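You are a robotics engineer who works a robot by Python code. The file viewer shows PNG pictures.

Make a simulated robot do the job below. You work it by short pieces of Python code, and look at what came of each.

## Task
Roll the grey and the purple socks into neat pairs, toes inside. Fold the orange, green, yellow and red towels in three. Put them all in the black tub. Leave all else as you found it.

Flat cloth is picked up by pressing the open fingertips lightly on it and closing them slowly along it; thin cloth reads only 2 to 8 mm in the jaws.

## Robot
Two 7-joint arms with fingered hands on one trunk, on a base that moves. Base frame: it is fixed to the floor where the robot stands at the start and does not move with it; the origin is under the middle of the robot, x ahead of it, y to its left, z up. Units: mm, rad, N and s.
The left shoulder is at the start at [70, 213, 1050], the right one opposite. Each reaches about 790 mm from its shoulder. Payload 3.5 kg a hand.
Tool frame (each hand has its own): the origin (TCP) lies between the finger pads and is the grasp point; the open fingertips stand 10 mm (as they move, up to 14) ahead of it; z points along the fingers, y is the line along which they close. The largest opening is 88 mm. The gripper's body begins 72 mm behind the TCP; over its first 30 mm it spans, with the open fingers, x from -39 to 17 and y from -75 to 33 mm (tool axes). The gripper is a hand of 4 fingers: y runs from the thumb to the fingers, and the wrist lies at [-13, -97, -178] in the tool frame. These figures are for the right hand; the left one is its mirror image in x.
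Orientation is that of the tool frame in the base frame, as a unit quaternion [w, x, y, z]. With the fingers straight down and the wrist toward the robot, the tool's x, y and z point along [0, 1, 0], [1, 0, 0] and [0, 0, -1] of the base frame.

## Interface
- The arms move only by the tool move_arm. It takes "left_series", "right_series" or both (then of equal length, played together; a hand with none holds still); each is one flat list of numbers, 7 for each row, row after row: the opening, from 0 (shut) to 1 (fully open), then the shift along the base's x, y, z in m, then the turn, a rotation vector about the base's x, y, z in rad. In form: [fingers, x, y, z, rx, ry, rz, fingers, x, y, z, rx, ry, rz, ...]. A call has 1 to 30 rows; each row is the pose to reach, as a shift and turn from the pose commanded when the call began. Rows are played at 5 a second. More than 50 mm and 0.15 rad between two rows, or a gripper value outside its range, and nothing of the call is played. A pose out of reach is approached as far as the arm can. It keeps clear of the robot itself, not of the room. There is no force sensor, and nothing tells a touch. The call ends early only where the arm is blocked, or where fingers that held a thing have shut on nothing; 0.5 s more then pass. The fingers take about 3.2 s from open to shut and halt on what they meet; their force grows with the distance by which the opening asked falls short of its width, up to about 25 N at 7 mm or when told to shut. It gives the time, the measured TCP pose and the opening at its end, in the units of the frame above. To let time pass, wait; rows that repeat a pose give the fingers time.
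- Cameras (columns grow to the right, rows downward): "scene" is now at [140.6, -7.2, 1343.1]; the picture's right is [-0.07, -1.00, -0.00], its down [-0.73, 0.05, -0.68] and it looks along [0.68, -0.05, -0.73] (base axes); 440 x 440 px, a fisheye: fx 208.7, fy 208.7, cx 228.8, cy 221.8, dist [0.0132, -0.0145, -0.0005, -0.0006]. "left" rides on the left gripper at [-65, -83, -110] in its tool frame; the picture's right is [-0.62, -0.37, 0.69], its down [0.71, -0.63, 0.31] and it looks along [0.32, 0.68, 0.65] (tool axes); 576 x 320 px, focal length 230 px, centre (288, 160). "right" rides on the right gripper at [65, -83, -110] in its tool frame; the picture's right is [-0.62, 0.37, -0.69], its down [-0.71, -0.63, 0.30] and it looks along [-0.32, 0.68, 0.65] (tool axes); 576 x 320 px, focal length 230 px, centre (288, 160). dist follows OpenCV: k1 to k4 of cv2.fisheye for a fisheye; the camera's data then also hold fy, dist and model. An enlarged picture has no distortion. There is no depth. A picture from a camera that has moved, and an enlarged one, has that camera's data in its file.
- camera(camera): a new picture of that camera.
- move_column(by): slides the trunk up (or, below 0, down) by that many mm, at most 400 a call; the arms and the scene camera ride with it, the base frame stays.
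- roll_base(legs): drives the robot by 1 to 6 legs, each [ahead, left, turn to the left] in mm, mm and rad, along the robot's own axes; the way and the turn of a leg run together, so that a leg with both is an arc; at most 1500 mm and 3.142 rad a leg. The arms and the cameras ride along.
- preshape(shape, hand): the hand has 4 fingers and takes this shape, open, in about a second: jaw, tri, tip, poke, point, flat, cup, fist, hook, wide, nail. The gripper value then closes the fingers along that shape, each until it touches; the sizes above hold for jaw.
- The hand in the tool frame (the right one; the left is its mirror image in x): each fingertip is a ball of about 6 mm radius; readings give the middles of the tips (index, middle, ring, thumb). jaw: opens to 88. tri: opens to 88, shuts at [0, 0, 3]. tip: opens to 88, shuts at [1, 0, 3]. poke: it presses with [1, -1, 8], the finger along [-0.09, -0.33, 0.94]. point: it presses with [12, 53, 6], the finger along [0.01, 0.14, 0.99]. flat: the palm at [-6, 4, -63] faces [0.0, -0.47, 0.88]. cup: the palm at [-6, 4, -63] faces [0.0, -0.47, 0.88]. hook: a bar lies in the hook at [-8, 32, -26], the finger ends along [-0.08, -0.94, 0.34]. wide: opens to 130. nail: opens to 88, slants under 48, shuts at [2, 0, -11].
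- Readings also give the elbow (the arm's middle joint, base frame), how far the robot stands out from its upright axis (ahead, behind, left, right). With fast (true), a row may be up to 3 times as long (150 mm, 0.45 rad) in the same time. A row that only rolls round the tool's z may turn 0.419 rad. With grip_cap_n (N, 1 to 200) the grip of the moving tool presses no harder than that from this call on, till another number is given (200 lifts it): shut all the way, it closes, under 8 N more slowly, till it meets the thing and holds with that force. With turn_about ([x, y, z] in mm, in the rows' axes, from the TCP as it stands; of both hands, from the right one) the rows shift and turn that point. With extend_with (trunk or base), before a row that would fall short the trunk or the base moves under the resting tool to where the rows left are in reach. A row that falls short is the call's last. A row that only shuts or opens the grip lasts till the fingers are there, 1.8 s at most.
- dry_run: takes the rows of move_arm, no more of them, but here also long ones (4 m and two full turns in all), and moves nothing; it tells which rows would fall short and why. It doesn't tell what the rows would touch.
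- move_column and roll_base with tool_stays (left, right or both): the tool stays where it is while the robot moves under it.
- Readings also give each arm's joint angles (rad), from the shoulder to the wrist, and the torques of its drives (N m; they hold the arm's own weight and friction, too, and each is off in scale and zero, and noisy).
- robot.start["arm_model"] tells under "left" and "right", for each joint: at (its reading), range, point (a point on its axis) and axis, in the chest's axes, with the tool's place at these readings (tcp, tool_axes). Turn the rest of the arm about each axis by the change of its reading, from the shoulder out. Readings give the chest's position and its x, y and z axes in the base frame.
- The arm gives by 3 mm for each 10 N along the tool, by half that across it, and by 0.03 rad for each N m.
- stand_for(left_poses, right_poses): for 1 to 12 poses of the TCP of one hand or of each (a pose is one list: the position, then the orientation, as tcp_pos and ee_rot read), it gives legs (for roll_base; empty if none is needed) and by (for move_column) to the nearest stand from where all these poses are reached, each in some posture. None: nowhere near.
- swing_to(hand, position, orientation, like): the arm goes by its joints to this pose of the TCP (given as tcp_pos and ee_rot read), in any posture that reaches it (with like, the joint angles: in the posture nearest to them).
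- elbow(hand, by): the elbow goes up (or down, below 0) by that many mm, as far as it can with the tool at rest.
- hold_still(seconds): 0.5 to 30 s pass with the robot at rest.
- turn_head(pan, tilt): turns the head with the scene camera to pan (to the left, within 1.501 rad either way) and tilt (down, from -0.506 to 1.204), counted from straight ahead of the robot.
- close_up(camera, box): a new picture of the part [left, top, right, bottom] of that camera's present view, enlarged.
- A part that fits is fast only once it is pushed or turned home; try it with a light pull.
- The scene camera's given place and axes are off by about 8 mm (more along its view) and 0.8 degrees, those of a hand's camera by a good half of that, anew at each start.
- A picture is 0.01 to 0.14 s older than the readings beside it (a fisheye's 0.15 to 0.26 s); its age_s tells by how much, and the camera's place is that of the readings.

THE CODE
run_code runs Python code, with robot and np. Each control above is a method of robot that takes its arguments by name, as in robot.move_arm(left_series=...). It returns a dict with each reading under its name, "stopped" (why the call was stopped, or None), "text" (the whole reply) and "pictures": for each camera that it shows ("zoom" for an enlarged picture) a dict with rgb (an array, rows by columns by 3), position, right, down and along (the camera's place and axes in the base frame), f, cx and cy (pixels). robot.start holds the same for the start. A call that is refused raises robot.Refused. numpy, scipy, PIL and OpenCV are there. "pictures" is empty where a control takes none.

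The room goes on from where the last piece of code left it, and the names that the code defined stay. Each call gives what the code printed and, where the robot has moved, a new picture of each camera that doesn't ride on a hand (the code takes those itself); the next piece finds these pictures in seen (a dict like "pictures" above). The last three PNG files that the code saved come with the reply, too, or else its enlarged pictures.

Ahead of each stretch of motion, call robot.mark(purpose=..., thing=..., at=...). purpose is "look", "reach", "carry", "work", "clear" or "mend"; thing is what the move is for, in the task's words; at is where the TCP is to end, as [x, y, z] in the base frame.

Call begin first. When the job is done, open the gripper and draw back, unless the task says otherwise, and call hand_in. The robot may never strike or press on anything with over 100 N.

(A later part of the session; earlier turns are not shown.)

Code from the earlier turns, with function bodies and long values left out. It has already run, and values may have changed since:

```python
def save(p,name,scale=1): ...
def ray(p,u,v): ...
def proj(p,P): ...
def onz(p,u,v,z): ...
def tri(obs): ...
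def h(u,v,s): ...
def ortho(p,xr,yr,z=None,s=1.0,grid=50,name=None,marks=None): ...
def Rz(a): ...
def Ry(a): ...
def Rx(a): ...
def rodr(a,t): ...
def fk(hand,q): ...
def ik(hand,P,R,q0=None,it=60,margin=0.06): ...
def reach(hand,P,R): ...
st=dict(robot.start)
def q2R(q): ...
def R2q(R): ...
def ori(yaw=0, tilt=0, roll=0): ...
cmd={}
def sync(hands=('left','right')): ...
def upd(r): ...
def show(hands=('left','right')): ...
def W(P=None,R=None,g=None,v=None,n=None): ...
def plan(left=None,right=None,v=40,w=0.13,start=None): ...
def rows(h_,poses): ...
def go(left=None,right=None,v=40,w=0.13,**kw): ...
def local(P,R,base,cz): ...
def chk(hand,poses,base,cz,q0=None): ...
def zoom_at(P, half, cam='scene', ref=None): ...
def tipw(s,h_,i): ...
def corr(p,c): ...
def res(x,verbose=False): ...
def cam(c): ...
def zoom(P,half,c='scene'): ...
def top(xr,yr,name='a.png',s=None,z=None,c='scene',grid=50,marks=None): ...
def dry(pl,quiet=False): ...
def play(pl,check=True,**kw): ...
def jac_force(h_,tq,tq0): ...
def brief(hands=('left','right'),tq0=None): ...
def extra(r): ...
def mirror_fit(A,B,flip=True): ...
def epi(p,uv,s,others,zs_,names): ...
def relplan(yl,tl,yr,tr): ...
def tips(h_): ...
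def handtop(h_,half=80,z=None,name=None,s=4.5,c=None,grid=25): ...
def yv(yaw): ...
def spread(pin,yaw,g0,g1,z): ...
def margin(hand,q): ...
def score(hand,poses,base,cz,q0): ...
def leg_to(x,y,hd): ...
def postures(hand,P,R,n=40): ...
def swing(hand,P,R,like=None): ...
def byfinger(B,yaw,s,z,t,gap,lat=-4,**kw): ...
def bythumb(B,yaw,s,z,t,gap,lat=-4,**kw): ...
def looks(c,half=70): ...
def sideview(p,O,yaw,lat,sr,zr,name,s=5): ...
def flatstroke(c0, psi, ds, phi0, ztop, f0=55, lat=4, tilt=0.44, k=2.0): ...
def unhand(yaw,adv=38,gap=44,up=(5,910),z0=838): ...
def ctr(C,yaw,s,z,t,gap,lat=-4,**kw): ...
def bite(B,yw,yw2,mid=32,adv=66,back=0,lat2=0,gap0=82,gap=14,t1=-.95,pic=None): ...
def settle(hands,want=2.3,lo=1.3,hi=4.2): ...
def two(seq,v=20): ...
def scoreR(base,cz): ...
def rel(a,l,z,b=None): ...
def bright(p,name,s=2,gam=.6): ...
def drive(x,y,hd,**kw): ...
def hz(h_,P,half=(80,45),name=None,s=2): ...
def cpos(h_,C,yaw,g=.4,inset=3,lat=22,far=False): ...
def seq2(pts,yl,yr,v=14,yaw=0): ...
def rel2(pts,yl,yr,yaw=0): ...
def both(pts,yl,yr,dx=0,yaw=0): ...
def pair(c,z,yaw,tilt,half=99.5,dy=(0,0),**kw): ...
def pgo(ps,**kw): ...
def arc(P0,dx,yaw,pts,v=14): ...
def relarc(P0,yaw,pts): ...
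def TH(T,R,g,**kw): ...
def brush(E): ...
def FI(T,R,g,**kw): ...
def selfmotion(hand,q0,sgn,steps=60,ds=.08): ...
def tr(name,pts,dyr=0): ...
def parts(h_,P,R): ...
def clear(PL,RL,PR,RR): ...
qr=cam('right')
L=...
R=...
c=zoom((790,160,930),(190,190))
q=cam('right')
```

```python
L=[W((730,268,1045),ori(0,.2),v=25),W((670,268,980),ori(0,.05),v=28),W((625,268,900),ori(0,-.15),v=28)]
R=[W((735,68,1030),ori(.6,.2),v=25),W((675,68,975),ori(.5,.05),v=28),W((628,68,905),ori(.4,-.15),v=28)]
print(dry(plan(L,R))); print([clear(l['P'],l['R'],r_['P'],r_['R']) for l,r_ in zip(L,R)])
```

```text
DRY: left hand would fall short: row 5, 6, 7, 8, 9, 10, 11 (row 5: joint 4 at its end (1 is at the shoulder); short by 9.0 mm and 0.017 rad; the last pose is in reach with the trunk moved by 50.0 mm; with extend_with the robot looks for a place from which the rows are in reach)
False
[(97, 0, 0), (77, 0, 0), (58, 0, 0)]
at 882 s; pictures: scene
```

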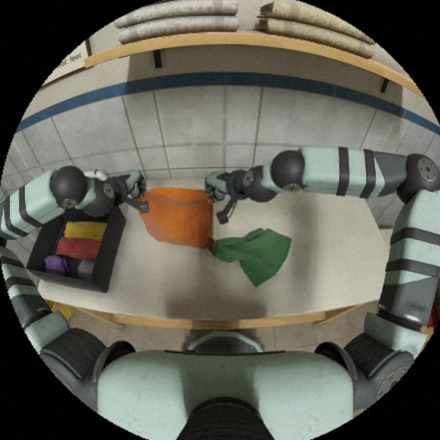

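```python
robot.mark(purpose='work',thing='lay the orange towel down toward me',at=[590,268,860])
drive(205,140,0.0,tool_stays='both')
r=upd(robot.move_column(by=60,tool_stays='both')); sync(); print(extra(r),cmd['left'][0],cmd['right'][0],st['chest position'])
L=[W((730,268,1045),ori(0,.2),v=25),W((670,268,980),ori(0,.05),v=28),W((615,268,895),ori(0,-.2),v=28)]
R=[W((735,68,1030),ori(.6,.2),v=25),W((675,68,975),ori(.5,.05),v=28),W((618,68,900),ori(.4,-.2),v=28)]
go(L,R); brief(); print(st['left_elbow'],st['right_elbow'])
c=zoom((740,170,850),(170,170)); save(c,'a.png',2)
q=cam('left'); save(q,'b.png',1.4); q=cam('right'); save(q,'c.png',1.4)
```

```text
base [203.5, 138.6, 0.003]
[] [ 790.3  265.2 1073.6] [ 791.6   65.8 1048.6] [207.5, 139.2, 1249.3]
left cmd z 895.0 err [0.6 1.3 0.5] w 9.3 tips z [3.  2.8 0.8 0.1] y [10.1  9.7  4.6 -4.2] 
right cmd z 900.0 err [0.2 1.3 0.1] w 1.6 tips z [3.1 1.9 0.  1.1] y [ 8.1  4.3  2.3 -5.2] 
[537.9, 484.0, 1262.8] [553.0, -160.0, 1295.8]
at 892 s; pictures: scene, a.png, b.png, c.png
```

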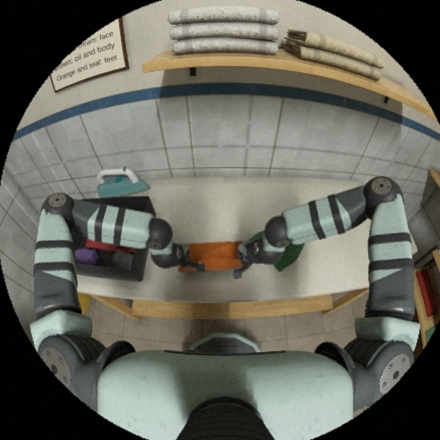

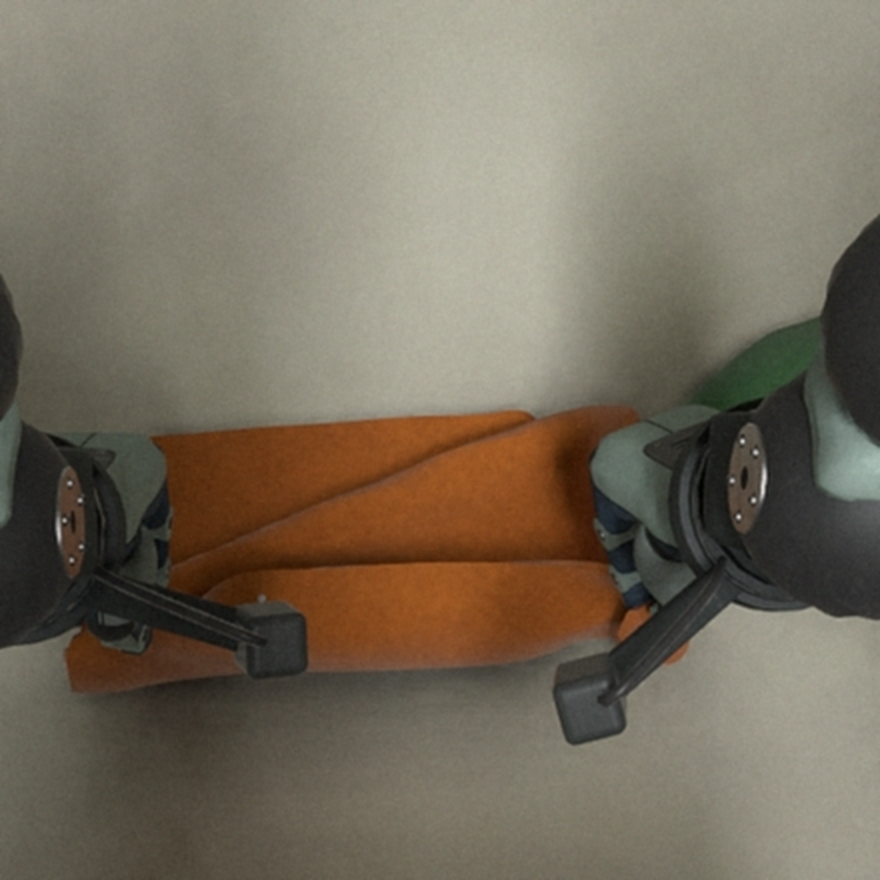

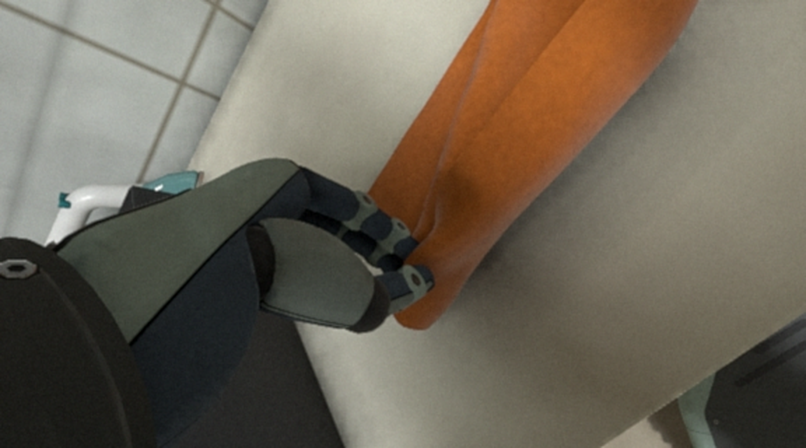

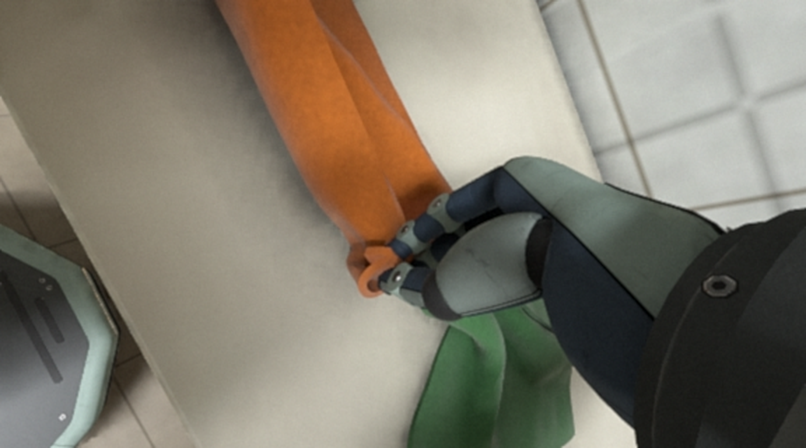

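```python
top((580,880),(20,320),'a.png',z=828,grid=25)
c=zoom((745,170,835),(60,125)); bright(c,'b.png',2.2,.8)
```

```text
at 892 s; pictures: a.png, b.png
```

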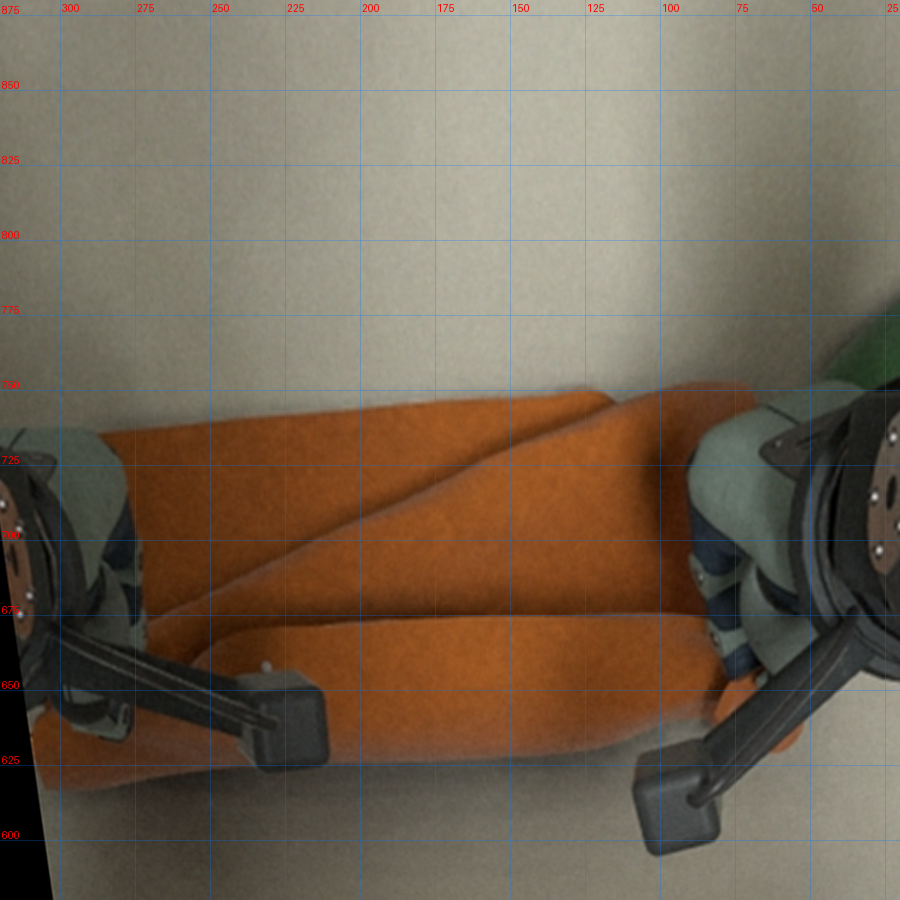

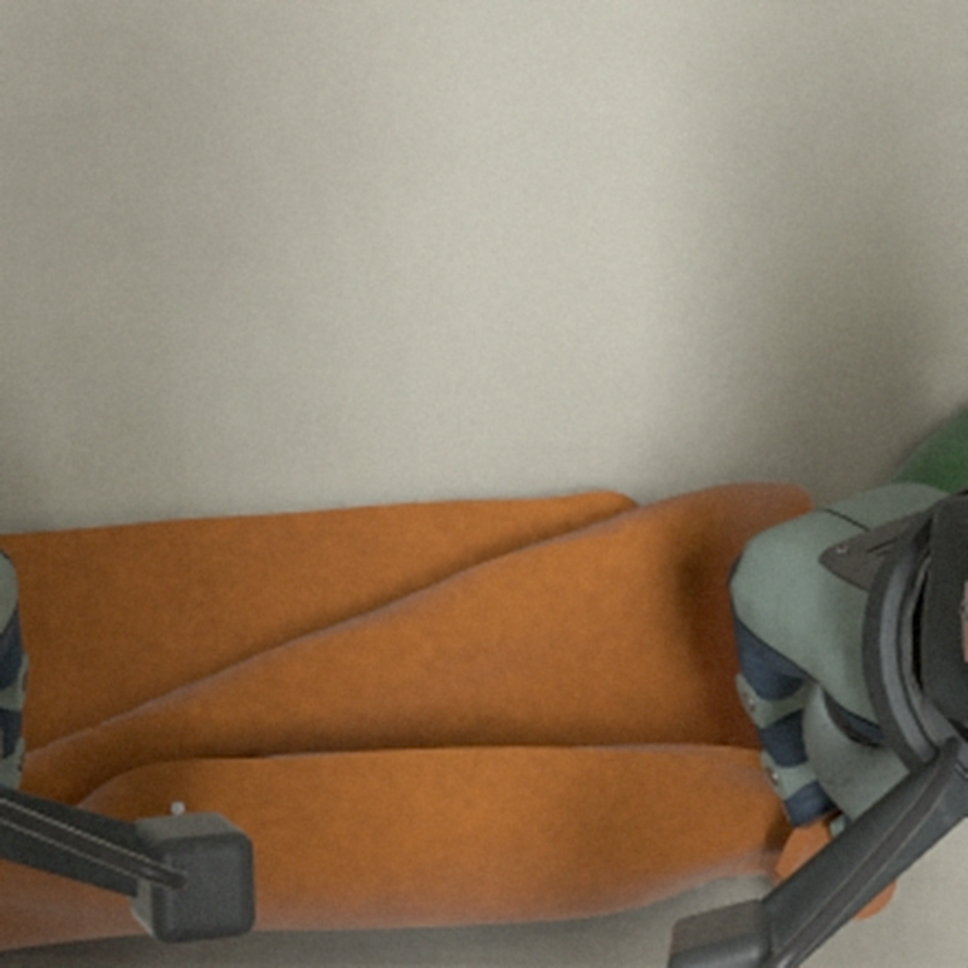

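```python
go(left=[W((595,268,862),ori(0,-.35),v=20)],right=[W((598,66,866),ori(.3,-.35),v=20)])
drive(135,140,0.0); brief(); print(cmd['left'][0],cmd['right'][0])
top((480,820),(0,340),'a.png',z=826,grid=25)
q=cam('left'); save(q,'b.png',1.4); q=cam('right'); save(q,'c.png',1.4)
```

```text
base [135.2, 143.3, -0.001]
left cmd z 862.7 err [0. 0. 0.] w 9.2 tips z [2.8 2.8 0.8 0.1] y [ 9.4  9.7  4.6 -4.2] 
right cmd z 866.9 err [0. 0. 0.] w 1.6 tips z [3.1 1.9 0.  1.1] y [ 8.1  4.3  2.3 -5.7] 
[525.5 268.7 862.7] [527.9  66.8 866.9]
at 895 s; pictures: scene, a.png, b.png, c.png
```

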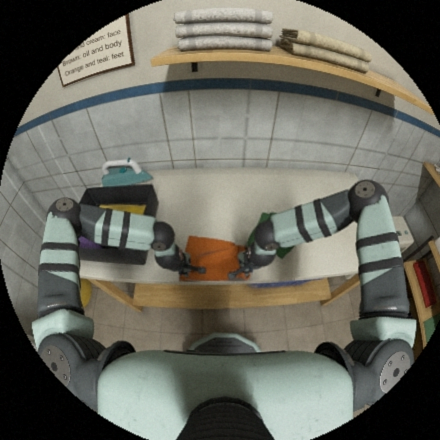

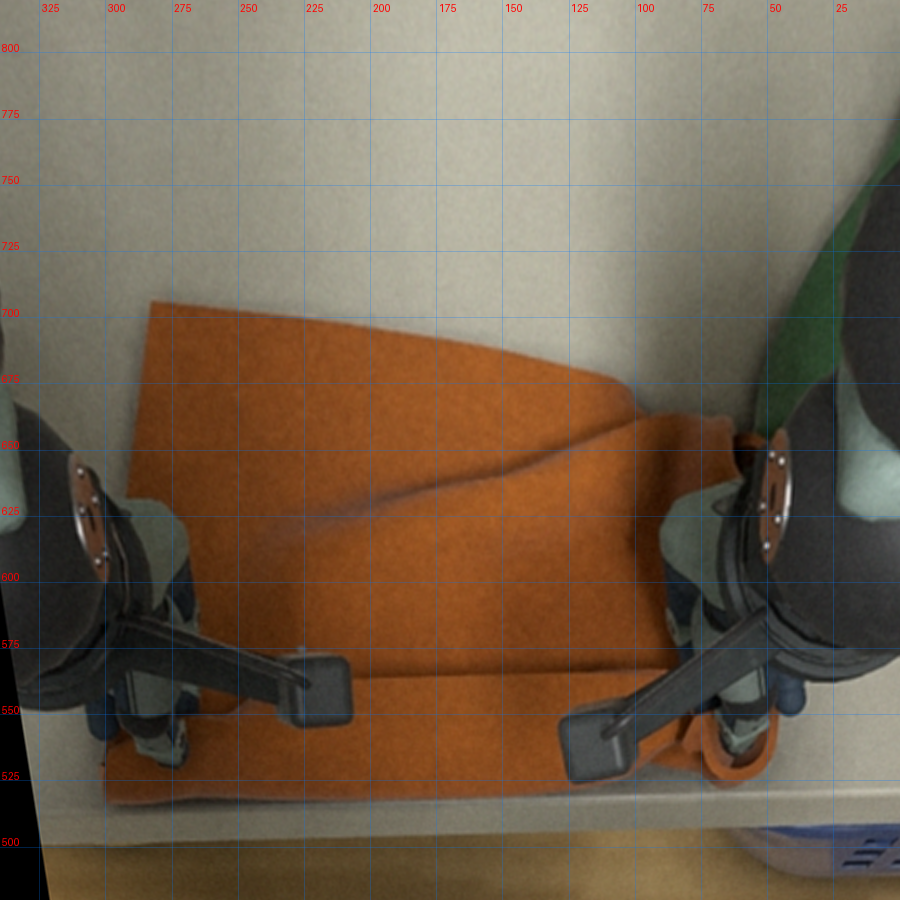

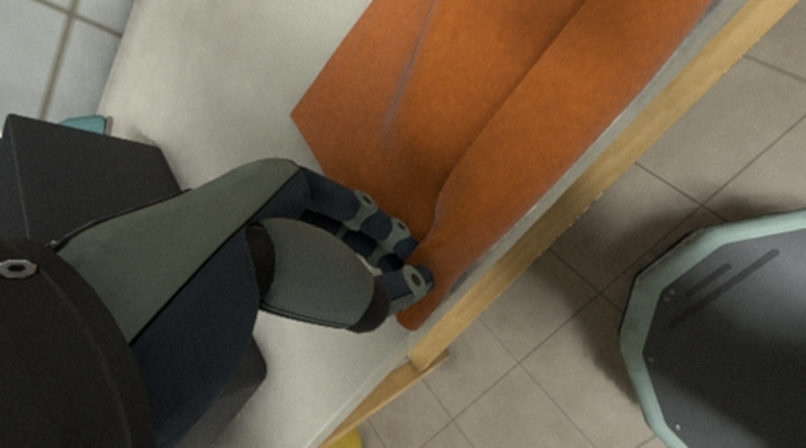

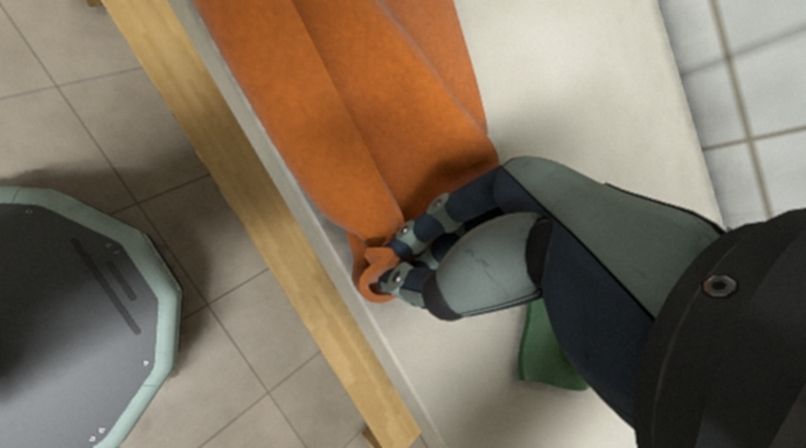

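```python
robot.mark(purpose='clear',thing='orange towel hem',at=[520,268,900])
L=[W((530,268,854),ori(0,.1),v=15),W((522,268,852),ori(0,.15),.3,n=4),W((492,268,850),ori(0,.1),.3,v=14),W((490,275,880),ori(0,0),.3,v=20),W((540,290,930),ori(-.1,0),.38,v=30)]
R=[W((532,67,856),ori(.2,.1),v=15),W((524,67,852),ori(.2,.15),.3,n=4),W((492,67,850),ori(.2,.1),.3,v=14),W((490,55,880),ori(.2,0),.3,v=20),W((540,-10,930),ori(.2,0),.38,v=30)]
go(L,R); brief(); print(st['left_elbow'],st['right_elbow'])
top((460,900),(-130,340),'a.png',z=826,grid=25)
q=cam('left'); save(q,'b.png',1.4); q=cam('right'); save(q,'c.png',1.4)
```

```text
DRY: left hand would fall short: row 17 (row 17: joint 3, 7 at its end (1 is at the shoulder); short by 10.0 mm and 0.017 rad; another posture of the arm reaches the last pose; with extend_with the robot looks for a place from which the rows are in reach)
Traceback (most recent call last):
  File "code286", line 4, in <module>
    go(L,R); brief(); print(st['left_elbow'],st['right_elbow'])
    ~~^^^^^
  File "code7", line 60, in go
    def go(left=None,right=None,v=40,w=0.13,**kw): return play(plan(left,right,v,w),**kw)
                                                          ~~~~^^^^^^^^^^^^^^^^^^^^^^^^^^^
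  File "code14", line 13, in play
    if check and not dry(pl,True): raise RuntimeError('would fall short')
                                   ^^^^^^^^^^^^^^^^^^^^^^^^^^^^^^^^^^^^^^
RuntimeError: would fall short
at 895 s; pictures: scene
```

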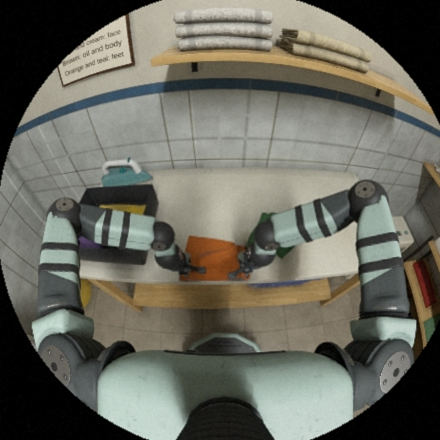

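```python
go([W((532,268,853),ori(0,0),v=15),W((530,268,850),g=.3,n=4)],[W((533,67,855),ori(.2,0),v=15),W((531,67,850),g=.3,n=4)])
print(st['left_elbow'],np.round(st['left_joint angles'],2))
drive(92,143,0.0)
P0=cmd['left'][0]; P1=cmd['right'][0]; print(P0,P1)
go([W(P0+[0,3,30],v=20),W((560,300,945),ori(-.1,0),.38,v=30)],[W(P1+[0,-5,30],v=20),W((560,-20,945),ori(.2,0),.38,v=30)])
print(st['left_elbow'],st['right_elbow'])
top((460,900),(-130,340),'a.png',z=826,grid=25)
q=cam('left'); save(q,'b.png',1.4); q=cam('right'); save(q,'c.png',1.4)
```

```text
[475.2, 467.9, 1219.9] [ 1.52  0.48  0.91  2.14  0.98  1.03 -0.02]
MSG ['stopped in leg 1: the held thing left the tool; the commanded pose is now the measured one'] stopped in leg 1: the held thing left the tool; the commanded pose is now the measured one
base [87.7, 139.9, -0.004]
[483.9 269.  849.9] [484.9  67.9 849.4]
[391.9, 530.2, 1287.9] [386.9, -243.2, 1322.9]
at 903 s; pictures: scene, a.png, b.png, c.png
```

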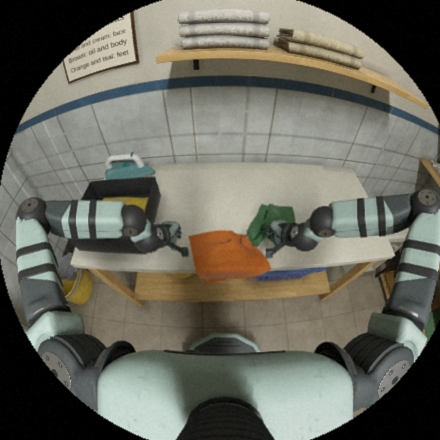

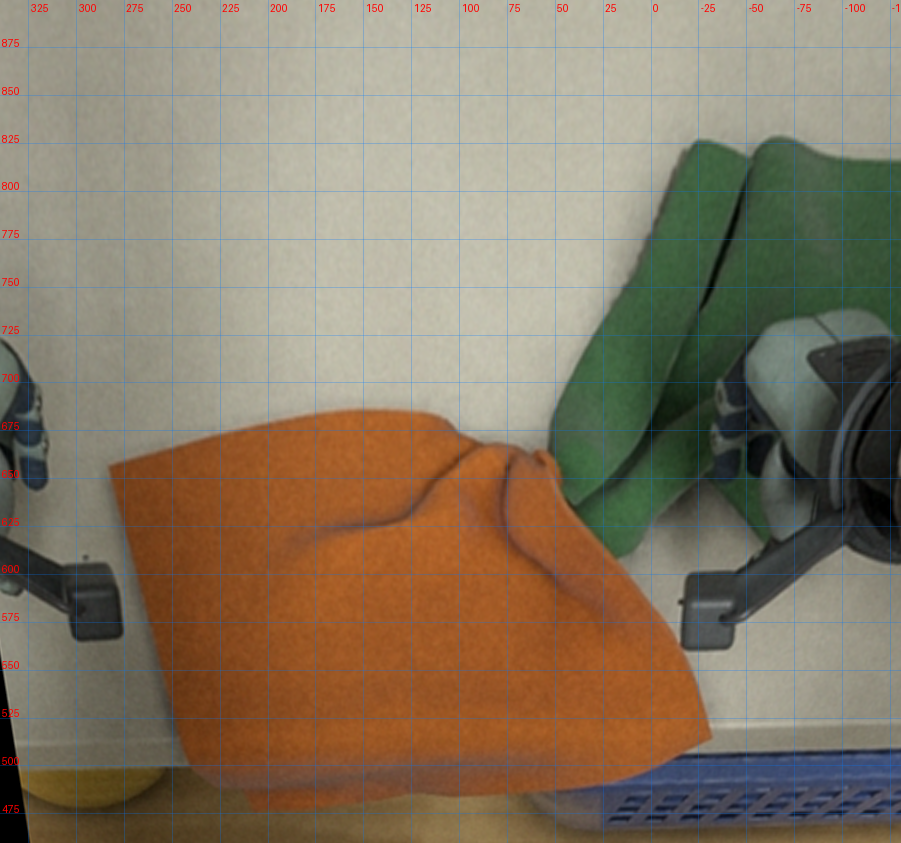

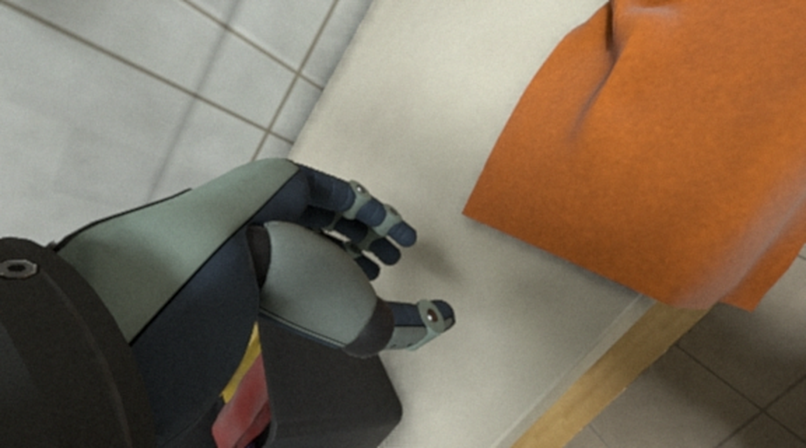

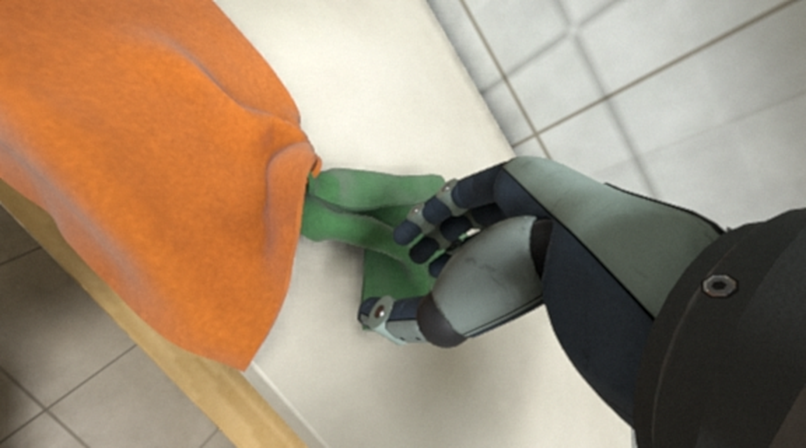

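```python
robot.mark(purpose='reach',thing='orange corner and green neck',at=[636,256,830])
drive(235,125,0.0); print(cmd['left'][0],cmd['right'][0])
PLc=cpos('left',(657,283),.3,g=.4,inset=4,lat=22,far=True); print(PLc)
go([W((*PLc,862),ori(.3,0),.4,v=30)],[W((705,15,880),ori(1.0,0),.7,v=30)]); brief(); print(st['left_elbow'],st['right_elbow'])
handtop('left',70,z=824,name='a.png',s=5); handtop('right',90,z=835,name='b.png',s=4.5); q=cam('right'); bright(q,'c.png',1.5,.7)
```

```text
base [234.4, 126.5, 0.002]
[709.  287.1 943.3] [711.6 -32.3 944. ]
[637.13415745 253.82623954]
left cmd z 862.0 err [-2.9  0.3  1.9] w 34.6 tips z [2.6 3.  0.5 0.9] y [ 23.   24.3  23.5 -22.8] 
right cmd z 880.0 err [-3.3  0.2  1.6] w 58.9 tips z [2.4 2.8 0.  1.7] y [ 36.7  37.5  36.8 -37.4] 
[599.0, 359.0, 1252.2] [554.8, -243.9, 1278.9]
at 906 s; pictures: scene, a.png, b.png, c.png
```

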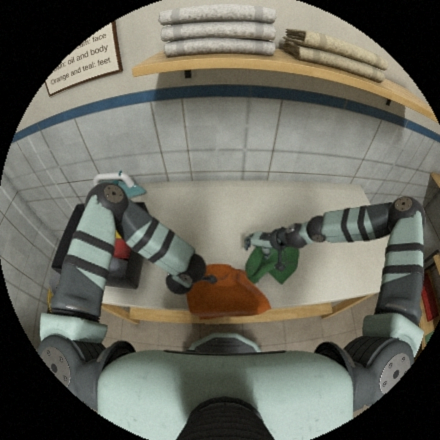

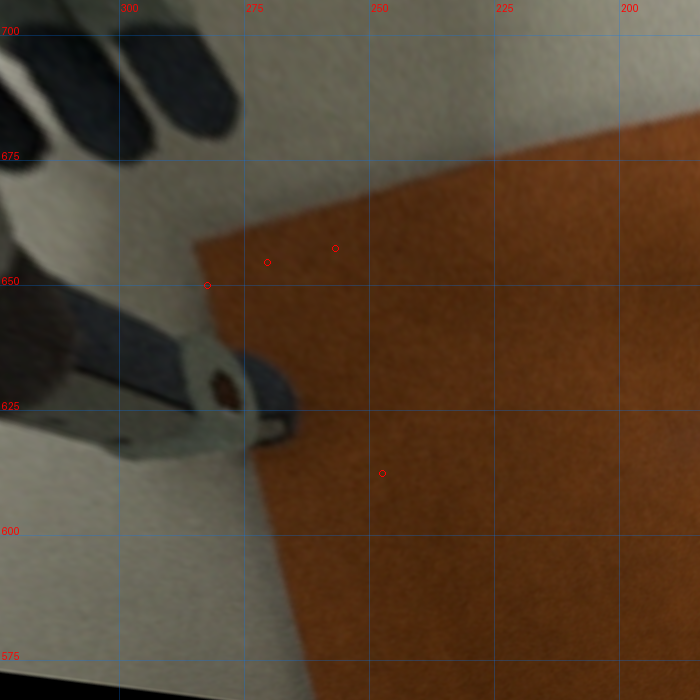

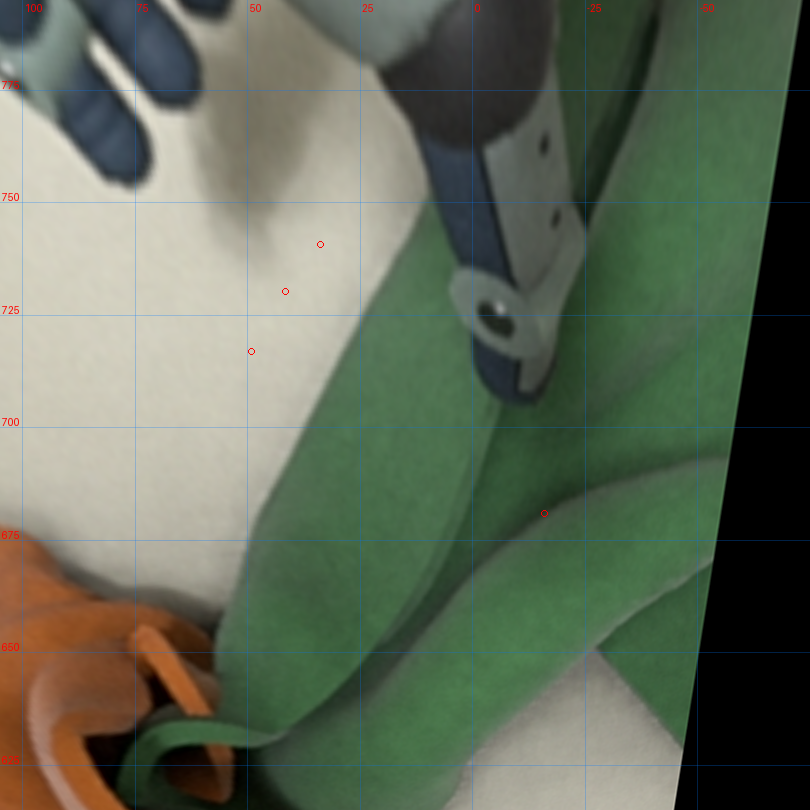

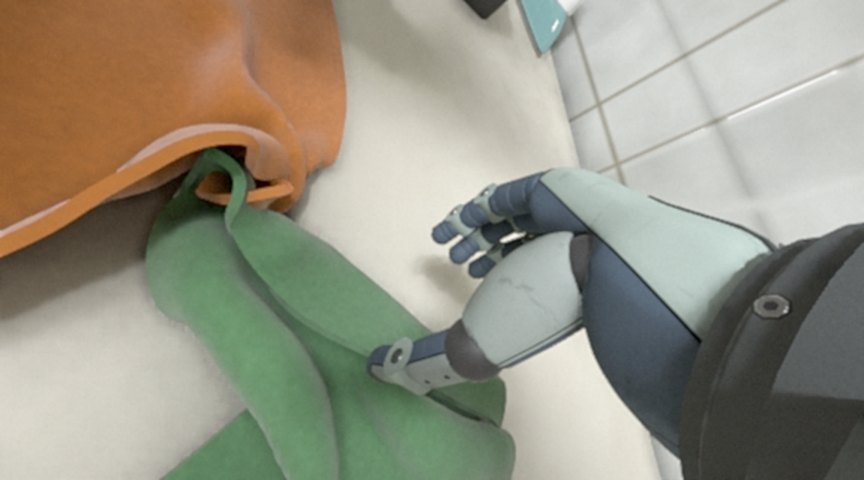

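```python
go([W((640,256,842),ori(.3,0),.4),W((640,256,828),v=7)],[W((700,17,850),ori(1.05,0),.6,v=20),W((700,17,832),v=9)]); brief(); settle(['left'],want=3,lo=2,hi=5)
go([W(g=0,n=10)],[W(g=0,n=10)],grip_cap_n=12); brief()
robot.mark(purpose='work',thing='draw the orange towel back and the joint out',at=[800,262,845])
go([W((655,258,845),ori(.3,0),v=12),W((720,268,845),ori(.25,0),v=22),W((790,268,845),ori(.1,0),v=22)],[W((712,12,845),v=12),W((775,-5,848),ori(.95,0),v=22),W((830,-10,848),ori(.9,0),v=22)]); brief()
top((500,940),(-100,340),'a.png',z=826,grid=25)
q=cam('left'); save(q,'b.png',1.4); q=cam('right'); bright(q,'c.png',1.4,.8)
```

```text
left cmd z 828.0 err [-3.1 -0.2  4.8] w 35.4 tips z [3.2 3.  0.5 0.9] y [ 24.   24.3  23.5 -22.8] 
right cmd z 832.0 err [-3.7 -0.6  1.7] w 52.0 tips z [ 3.1  3.  -0.6  2.5] y [ 31.5  32.7  32.8 -33. ] 
left cmd z 828.0 err [-2.4 -0.2  3.7] w 10.8 tips z [1.6 2.4 0.2 0.2] y [ 8.8  8.3  6.4 -6.7] 
right cmd z 832.0 err [-4.  -0.1  2.1] w 10.5 tips z [3.1 2.4 0.7 1.4] y [ 9.4 11.8  7.5 -6.3] 
left cmd z 845.0 err [-2.   1.   1.5] w 9.8 tips z [1.6 1.6 0.  0.9] y [10.4  9.   4.7 -5. ] 
right cmd z 848.0 err [-3.5  0.4  1.6] w 8.4 tips z [3.5 2.9 0.3 1.4] y [ 8.1 10.9  6.4 -6.3]
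at 914 s; pictures: scene, a.png, b.png, c.png
```

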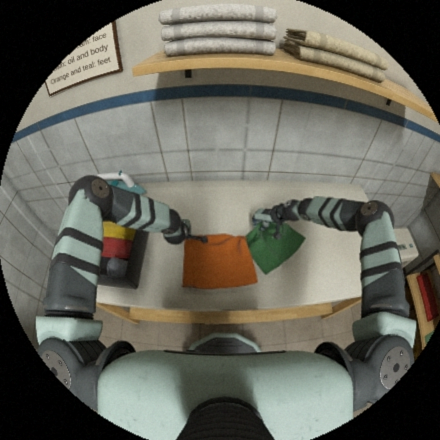

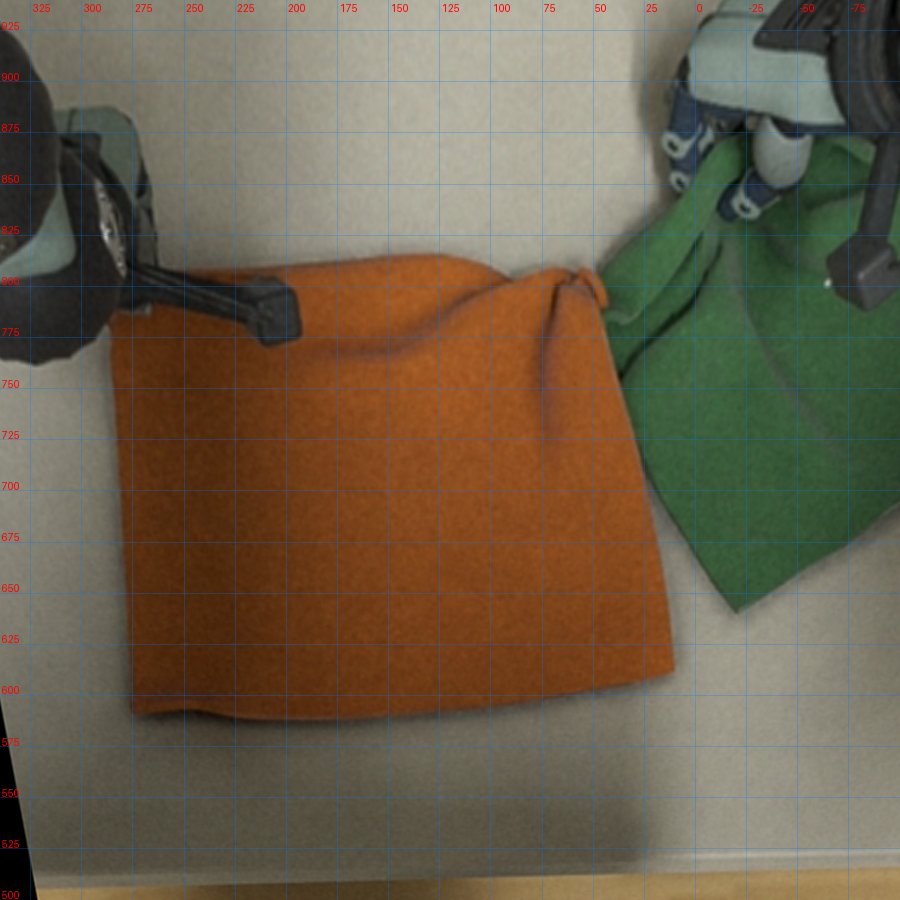

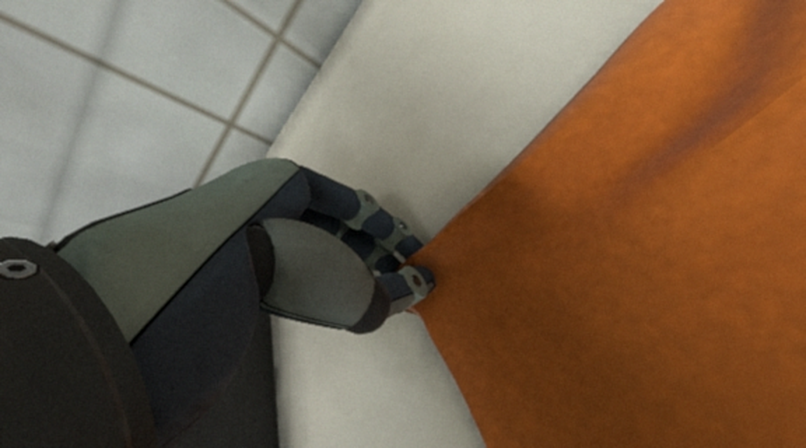

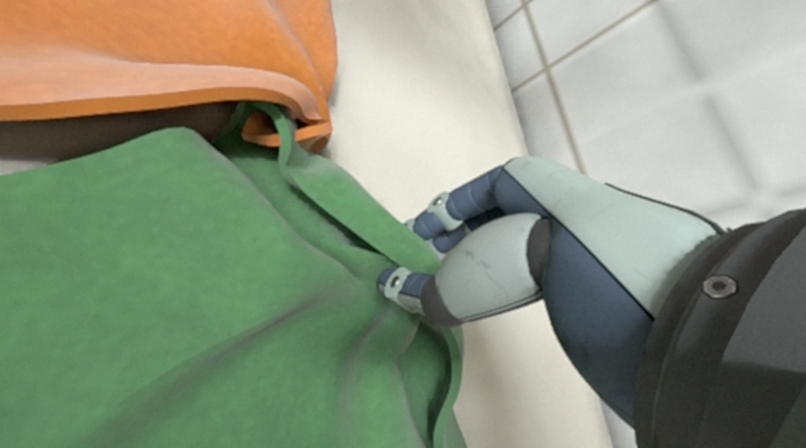

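```python
drive(278,60,0.0,tool_stays='both')
r=upd(robot.move_column(by=-55,tool_stays='both')); sync(); print(extra(r),cmd['left'][0],cmd['right'][0],st['chest position'])
robot.mark(purpose='work',thing='swing the orange towel about the joint',at=[952,85,845])
L=[];R=[]
for k,ang in enumerate((62,44,26,10)):
    t=(k+1)/4; a_=np.radians(ang); lk=np.array([770-35*t,50-4*t])
    L.append(W((*(lk+220*np.array([np.cos(a_),np.sin(a_)])),845),ori(.1-.75*t,.12*t),v=18))
    R.append(W((830-40*t,-10-12*t,846),ori(.9,0)))
print([clear(l['P'],l['R'],r_['P'],r_['R']) for l,r_ in zip(L,R)]); print(dry(plan(L,R)))
```

```text
base [279.1, 59.7, -0.001]
[] [788.  268.9 848. ] [826.2 -10.4 850. ] [282.8, 60.2, 1194.6]
[(155, 0, 5), (124, 0, 5), (90, 0, 5), (60, 0, 5)]
DRY: every row is in reach
True
at 918 s; pictures: scene
```

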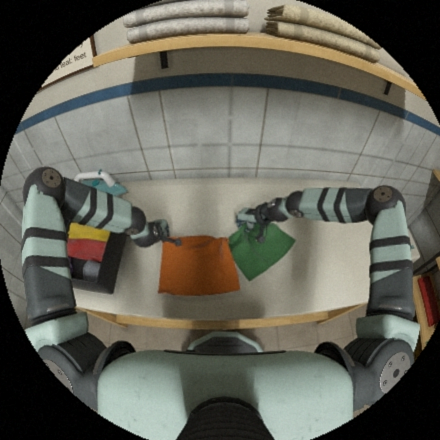

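```python
go(L,R); brief(); print(st['left_elbow'])
top((600,1060),(-130,330),'a.png',z=826,grid=25)
q=cam('left'); save(q,'b.png',1.4); q=cam('right'); bright(q,'c.png',1.4,.8)
```

```text
left cmd z 845.0 err [-0.4 -0.6  0.1] w 9.2 tips z [2.9 2.  0.  1.1] y [ 9.2  7.9  4.7 -5.2] 
right cmd z 846.0 err [ 0.4  0.7 -0.4] w 8.4 tips z [3.5 2.9 0.3 1.4] y [ 8.1 10.9  6.4 -6.3] 
[645.1, 262.0, 1188.0]
at 922 s; pictures: scene, a.png, b.png, c.png
```

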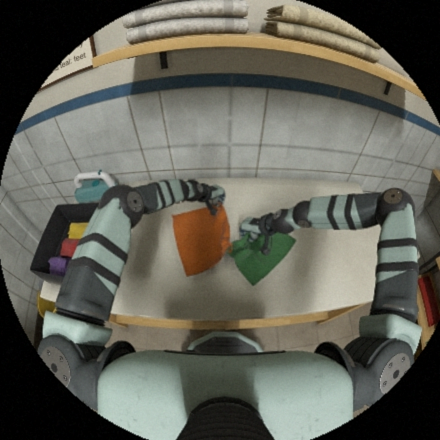

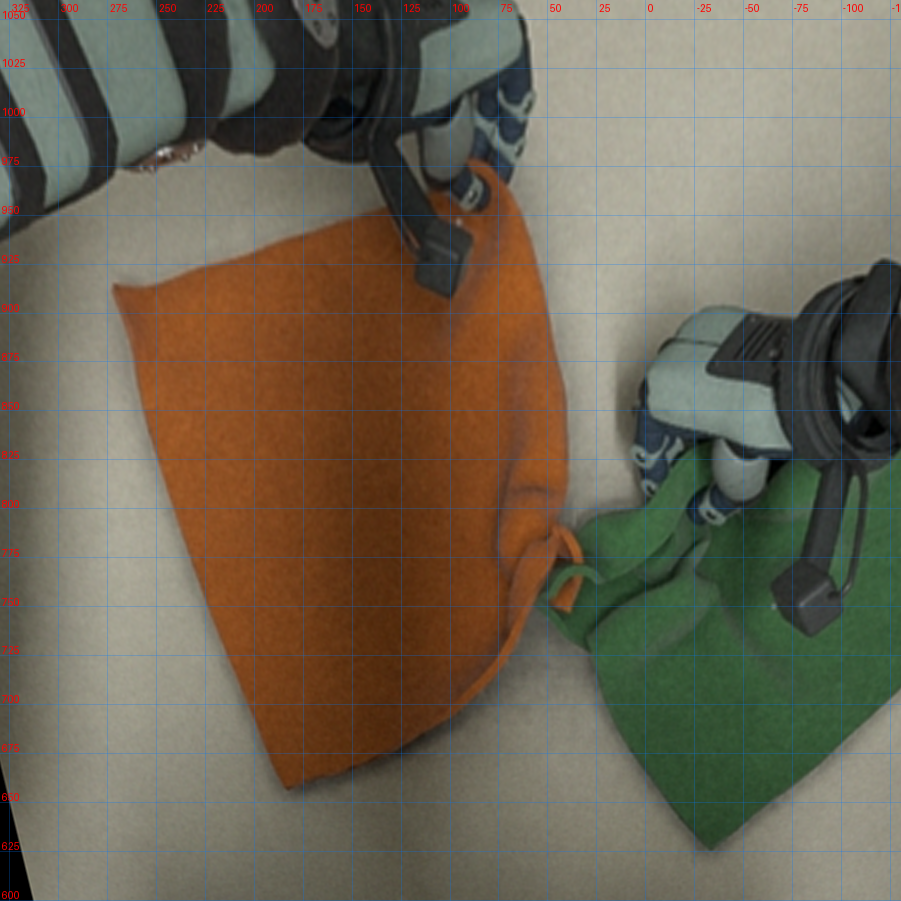

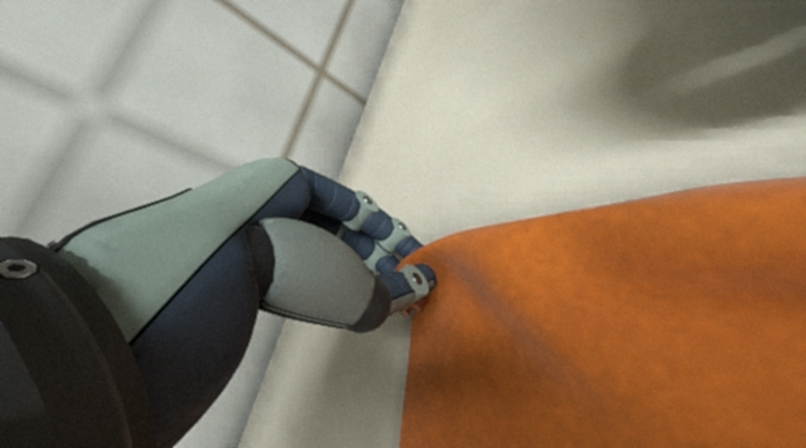

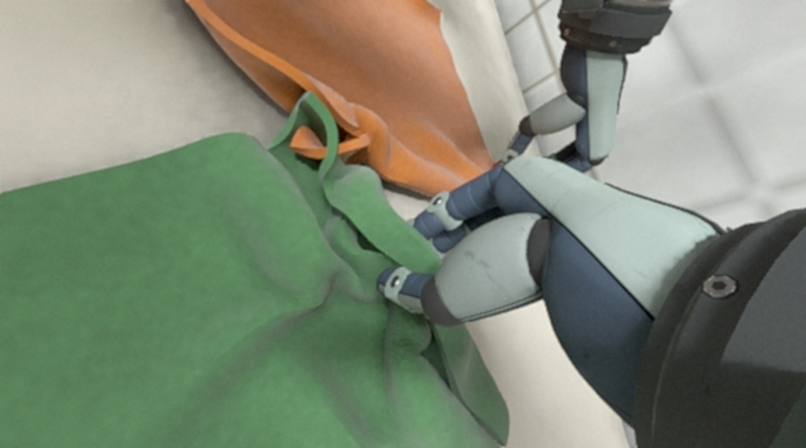

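```python
robot.mark(purpose='clear',thing='orange corner and green neck',at=[900,120,930])
P0=cmd['left'][0].copy(); P1=cmd['right'][0].copy()
go([W(P0+[0,0,-6],g=.35,n=5),W(P0+[8,0,25],v=15),W((880,130,935),ori(-.3,.05),.4,v=30)],[W(P1,g=.45,n=5),W(P1+[0,0,30],v=15),W((800,-180,930),ori(.7,0),.4,v=30)]); brief()
top((560,1060),(-250,330),'a.png',z=826,grid=25)
q=cam('left'); save(q,'b.png',1.4); q=cam('right'); bright(q,'c.png',1.4,.8)
```

```text
left cmd z 935.0 err [-1.1 -0.8 -0.8] w 34.8 tips z [ 3.5  3.1 -0.4  1.9] y [ 22.6  22.8  23.2 -24.4] 
right cmd z 930.0 err [-0.7  0.  -0.3] w 35.7 tips z [ 3.3  3.  -0.7  2. ] y [ 24.   24.1  23.2 -23.1]
at 926 s; pictures: scene, a.png, b.png, c.png
```

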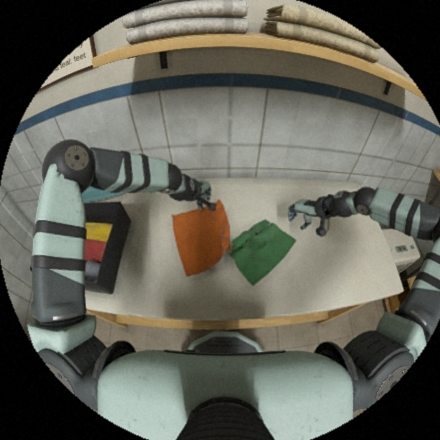

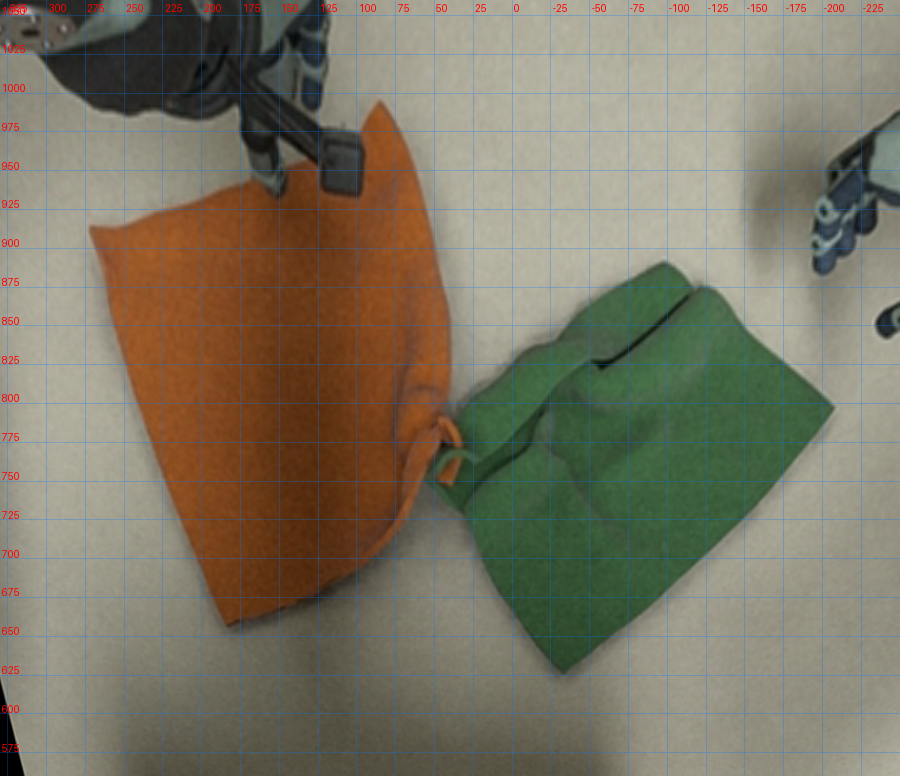

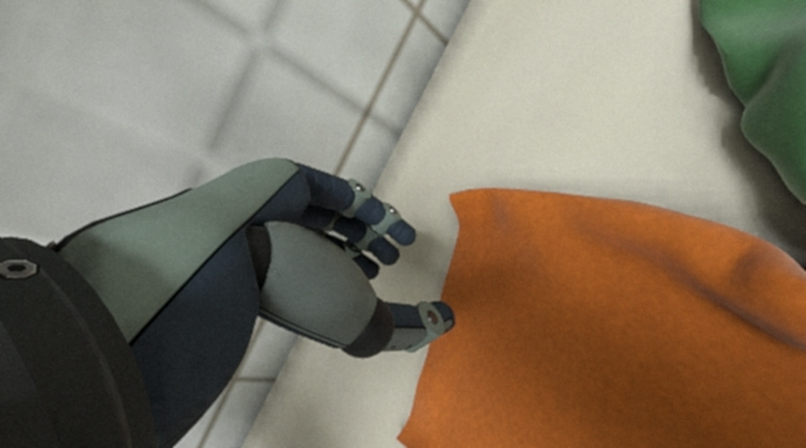

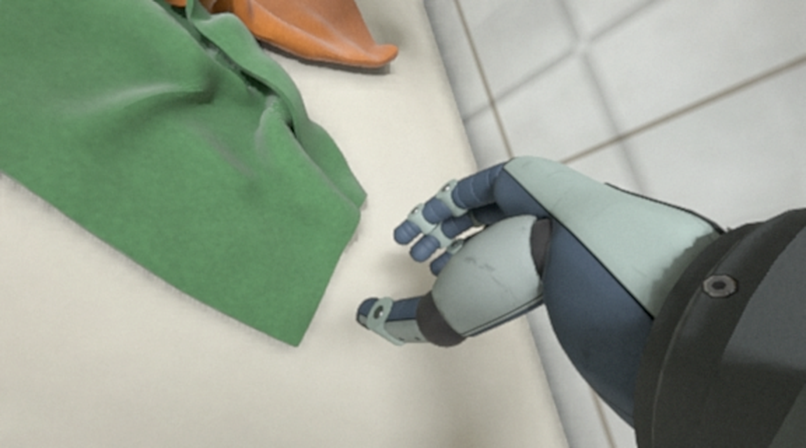

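```python
PE=cpos('left',(626,-32),.77,g=.4,inset=4); PH=cpos('right',(797,-207),.8,g=.4,inset=4); print(PE,PH)
robot.mark(purpose='reach',thing='near corners of the green towel',at=[*PE,830])
r=upd(robot.move_column(by=60)); sync()
drive(200,-255,0.3); print(cmd['left'][0],cmd['right'][0],st['chest position'])
go([W((690,-10,915),ori(.6,0),.4,v=35),W((*PE,862),ori(.77,0),.4,v=25)],[W((800,-215,915),ori(.85,0),.4,v=35),W((*PH,862),ori(.8,0),.4,v=25)]); brief(); print(st['left_elbow'],st['right_elbow'])
handtop('left',70,z=824,name='a.png',s=5); handtop('right',70,z=824,name='b.png',s=5);
```

```text
[661.12930973 -28.58070215] [ 800.44727118 -171.87342429]
base [198.7, -255.4, 0.307]
[753.4 -10.7 994.3] [ 770.2 -329.4  989.4] [205.7, -256.7, 1253.8]
left cmd z 862.0 err [-0.8 -0.4  0. ] w 34.9 tips z [ 3.5  3.1 -0.4  1.9] y [ 22.6  22.8  23.2 -24.4] 
right cmd z 862.0 err [-0.1  0.5 -0.1] w 35.7 tips z [ 3.3  3.  -0.7  2. ] y [ 24.   24.1  23.2 -23.1] 
[496.9, 5.0, 1278.8] [627.9, -433.8, 1242.2]
at 933 s; pictures: scene, a.png, b.png
```

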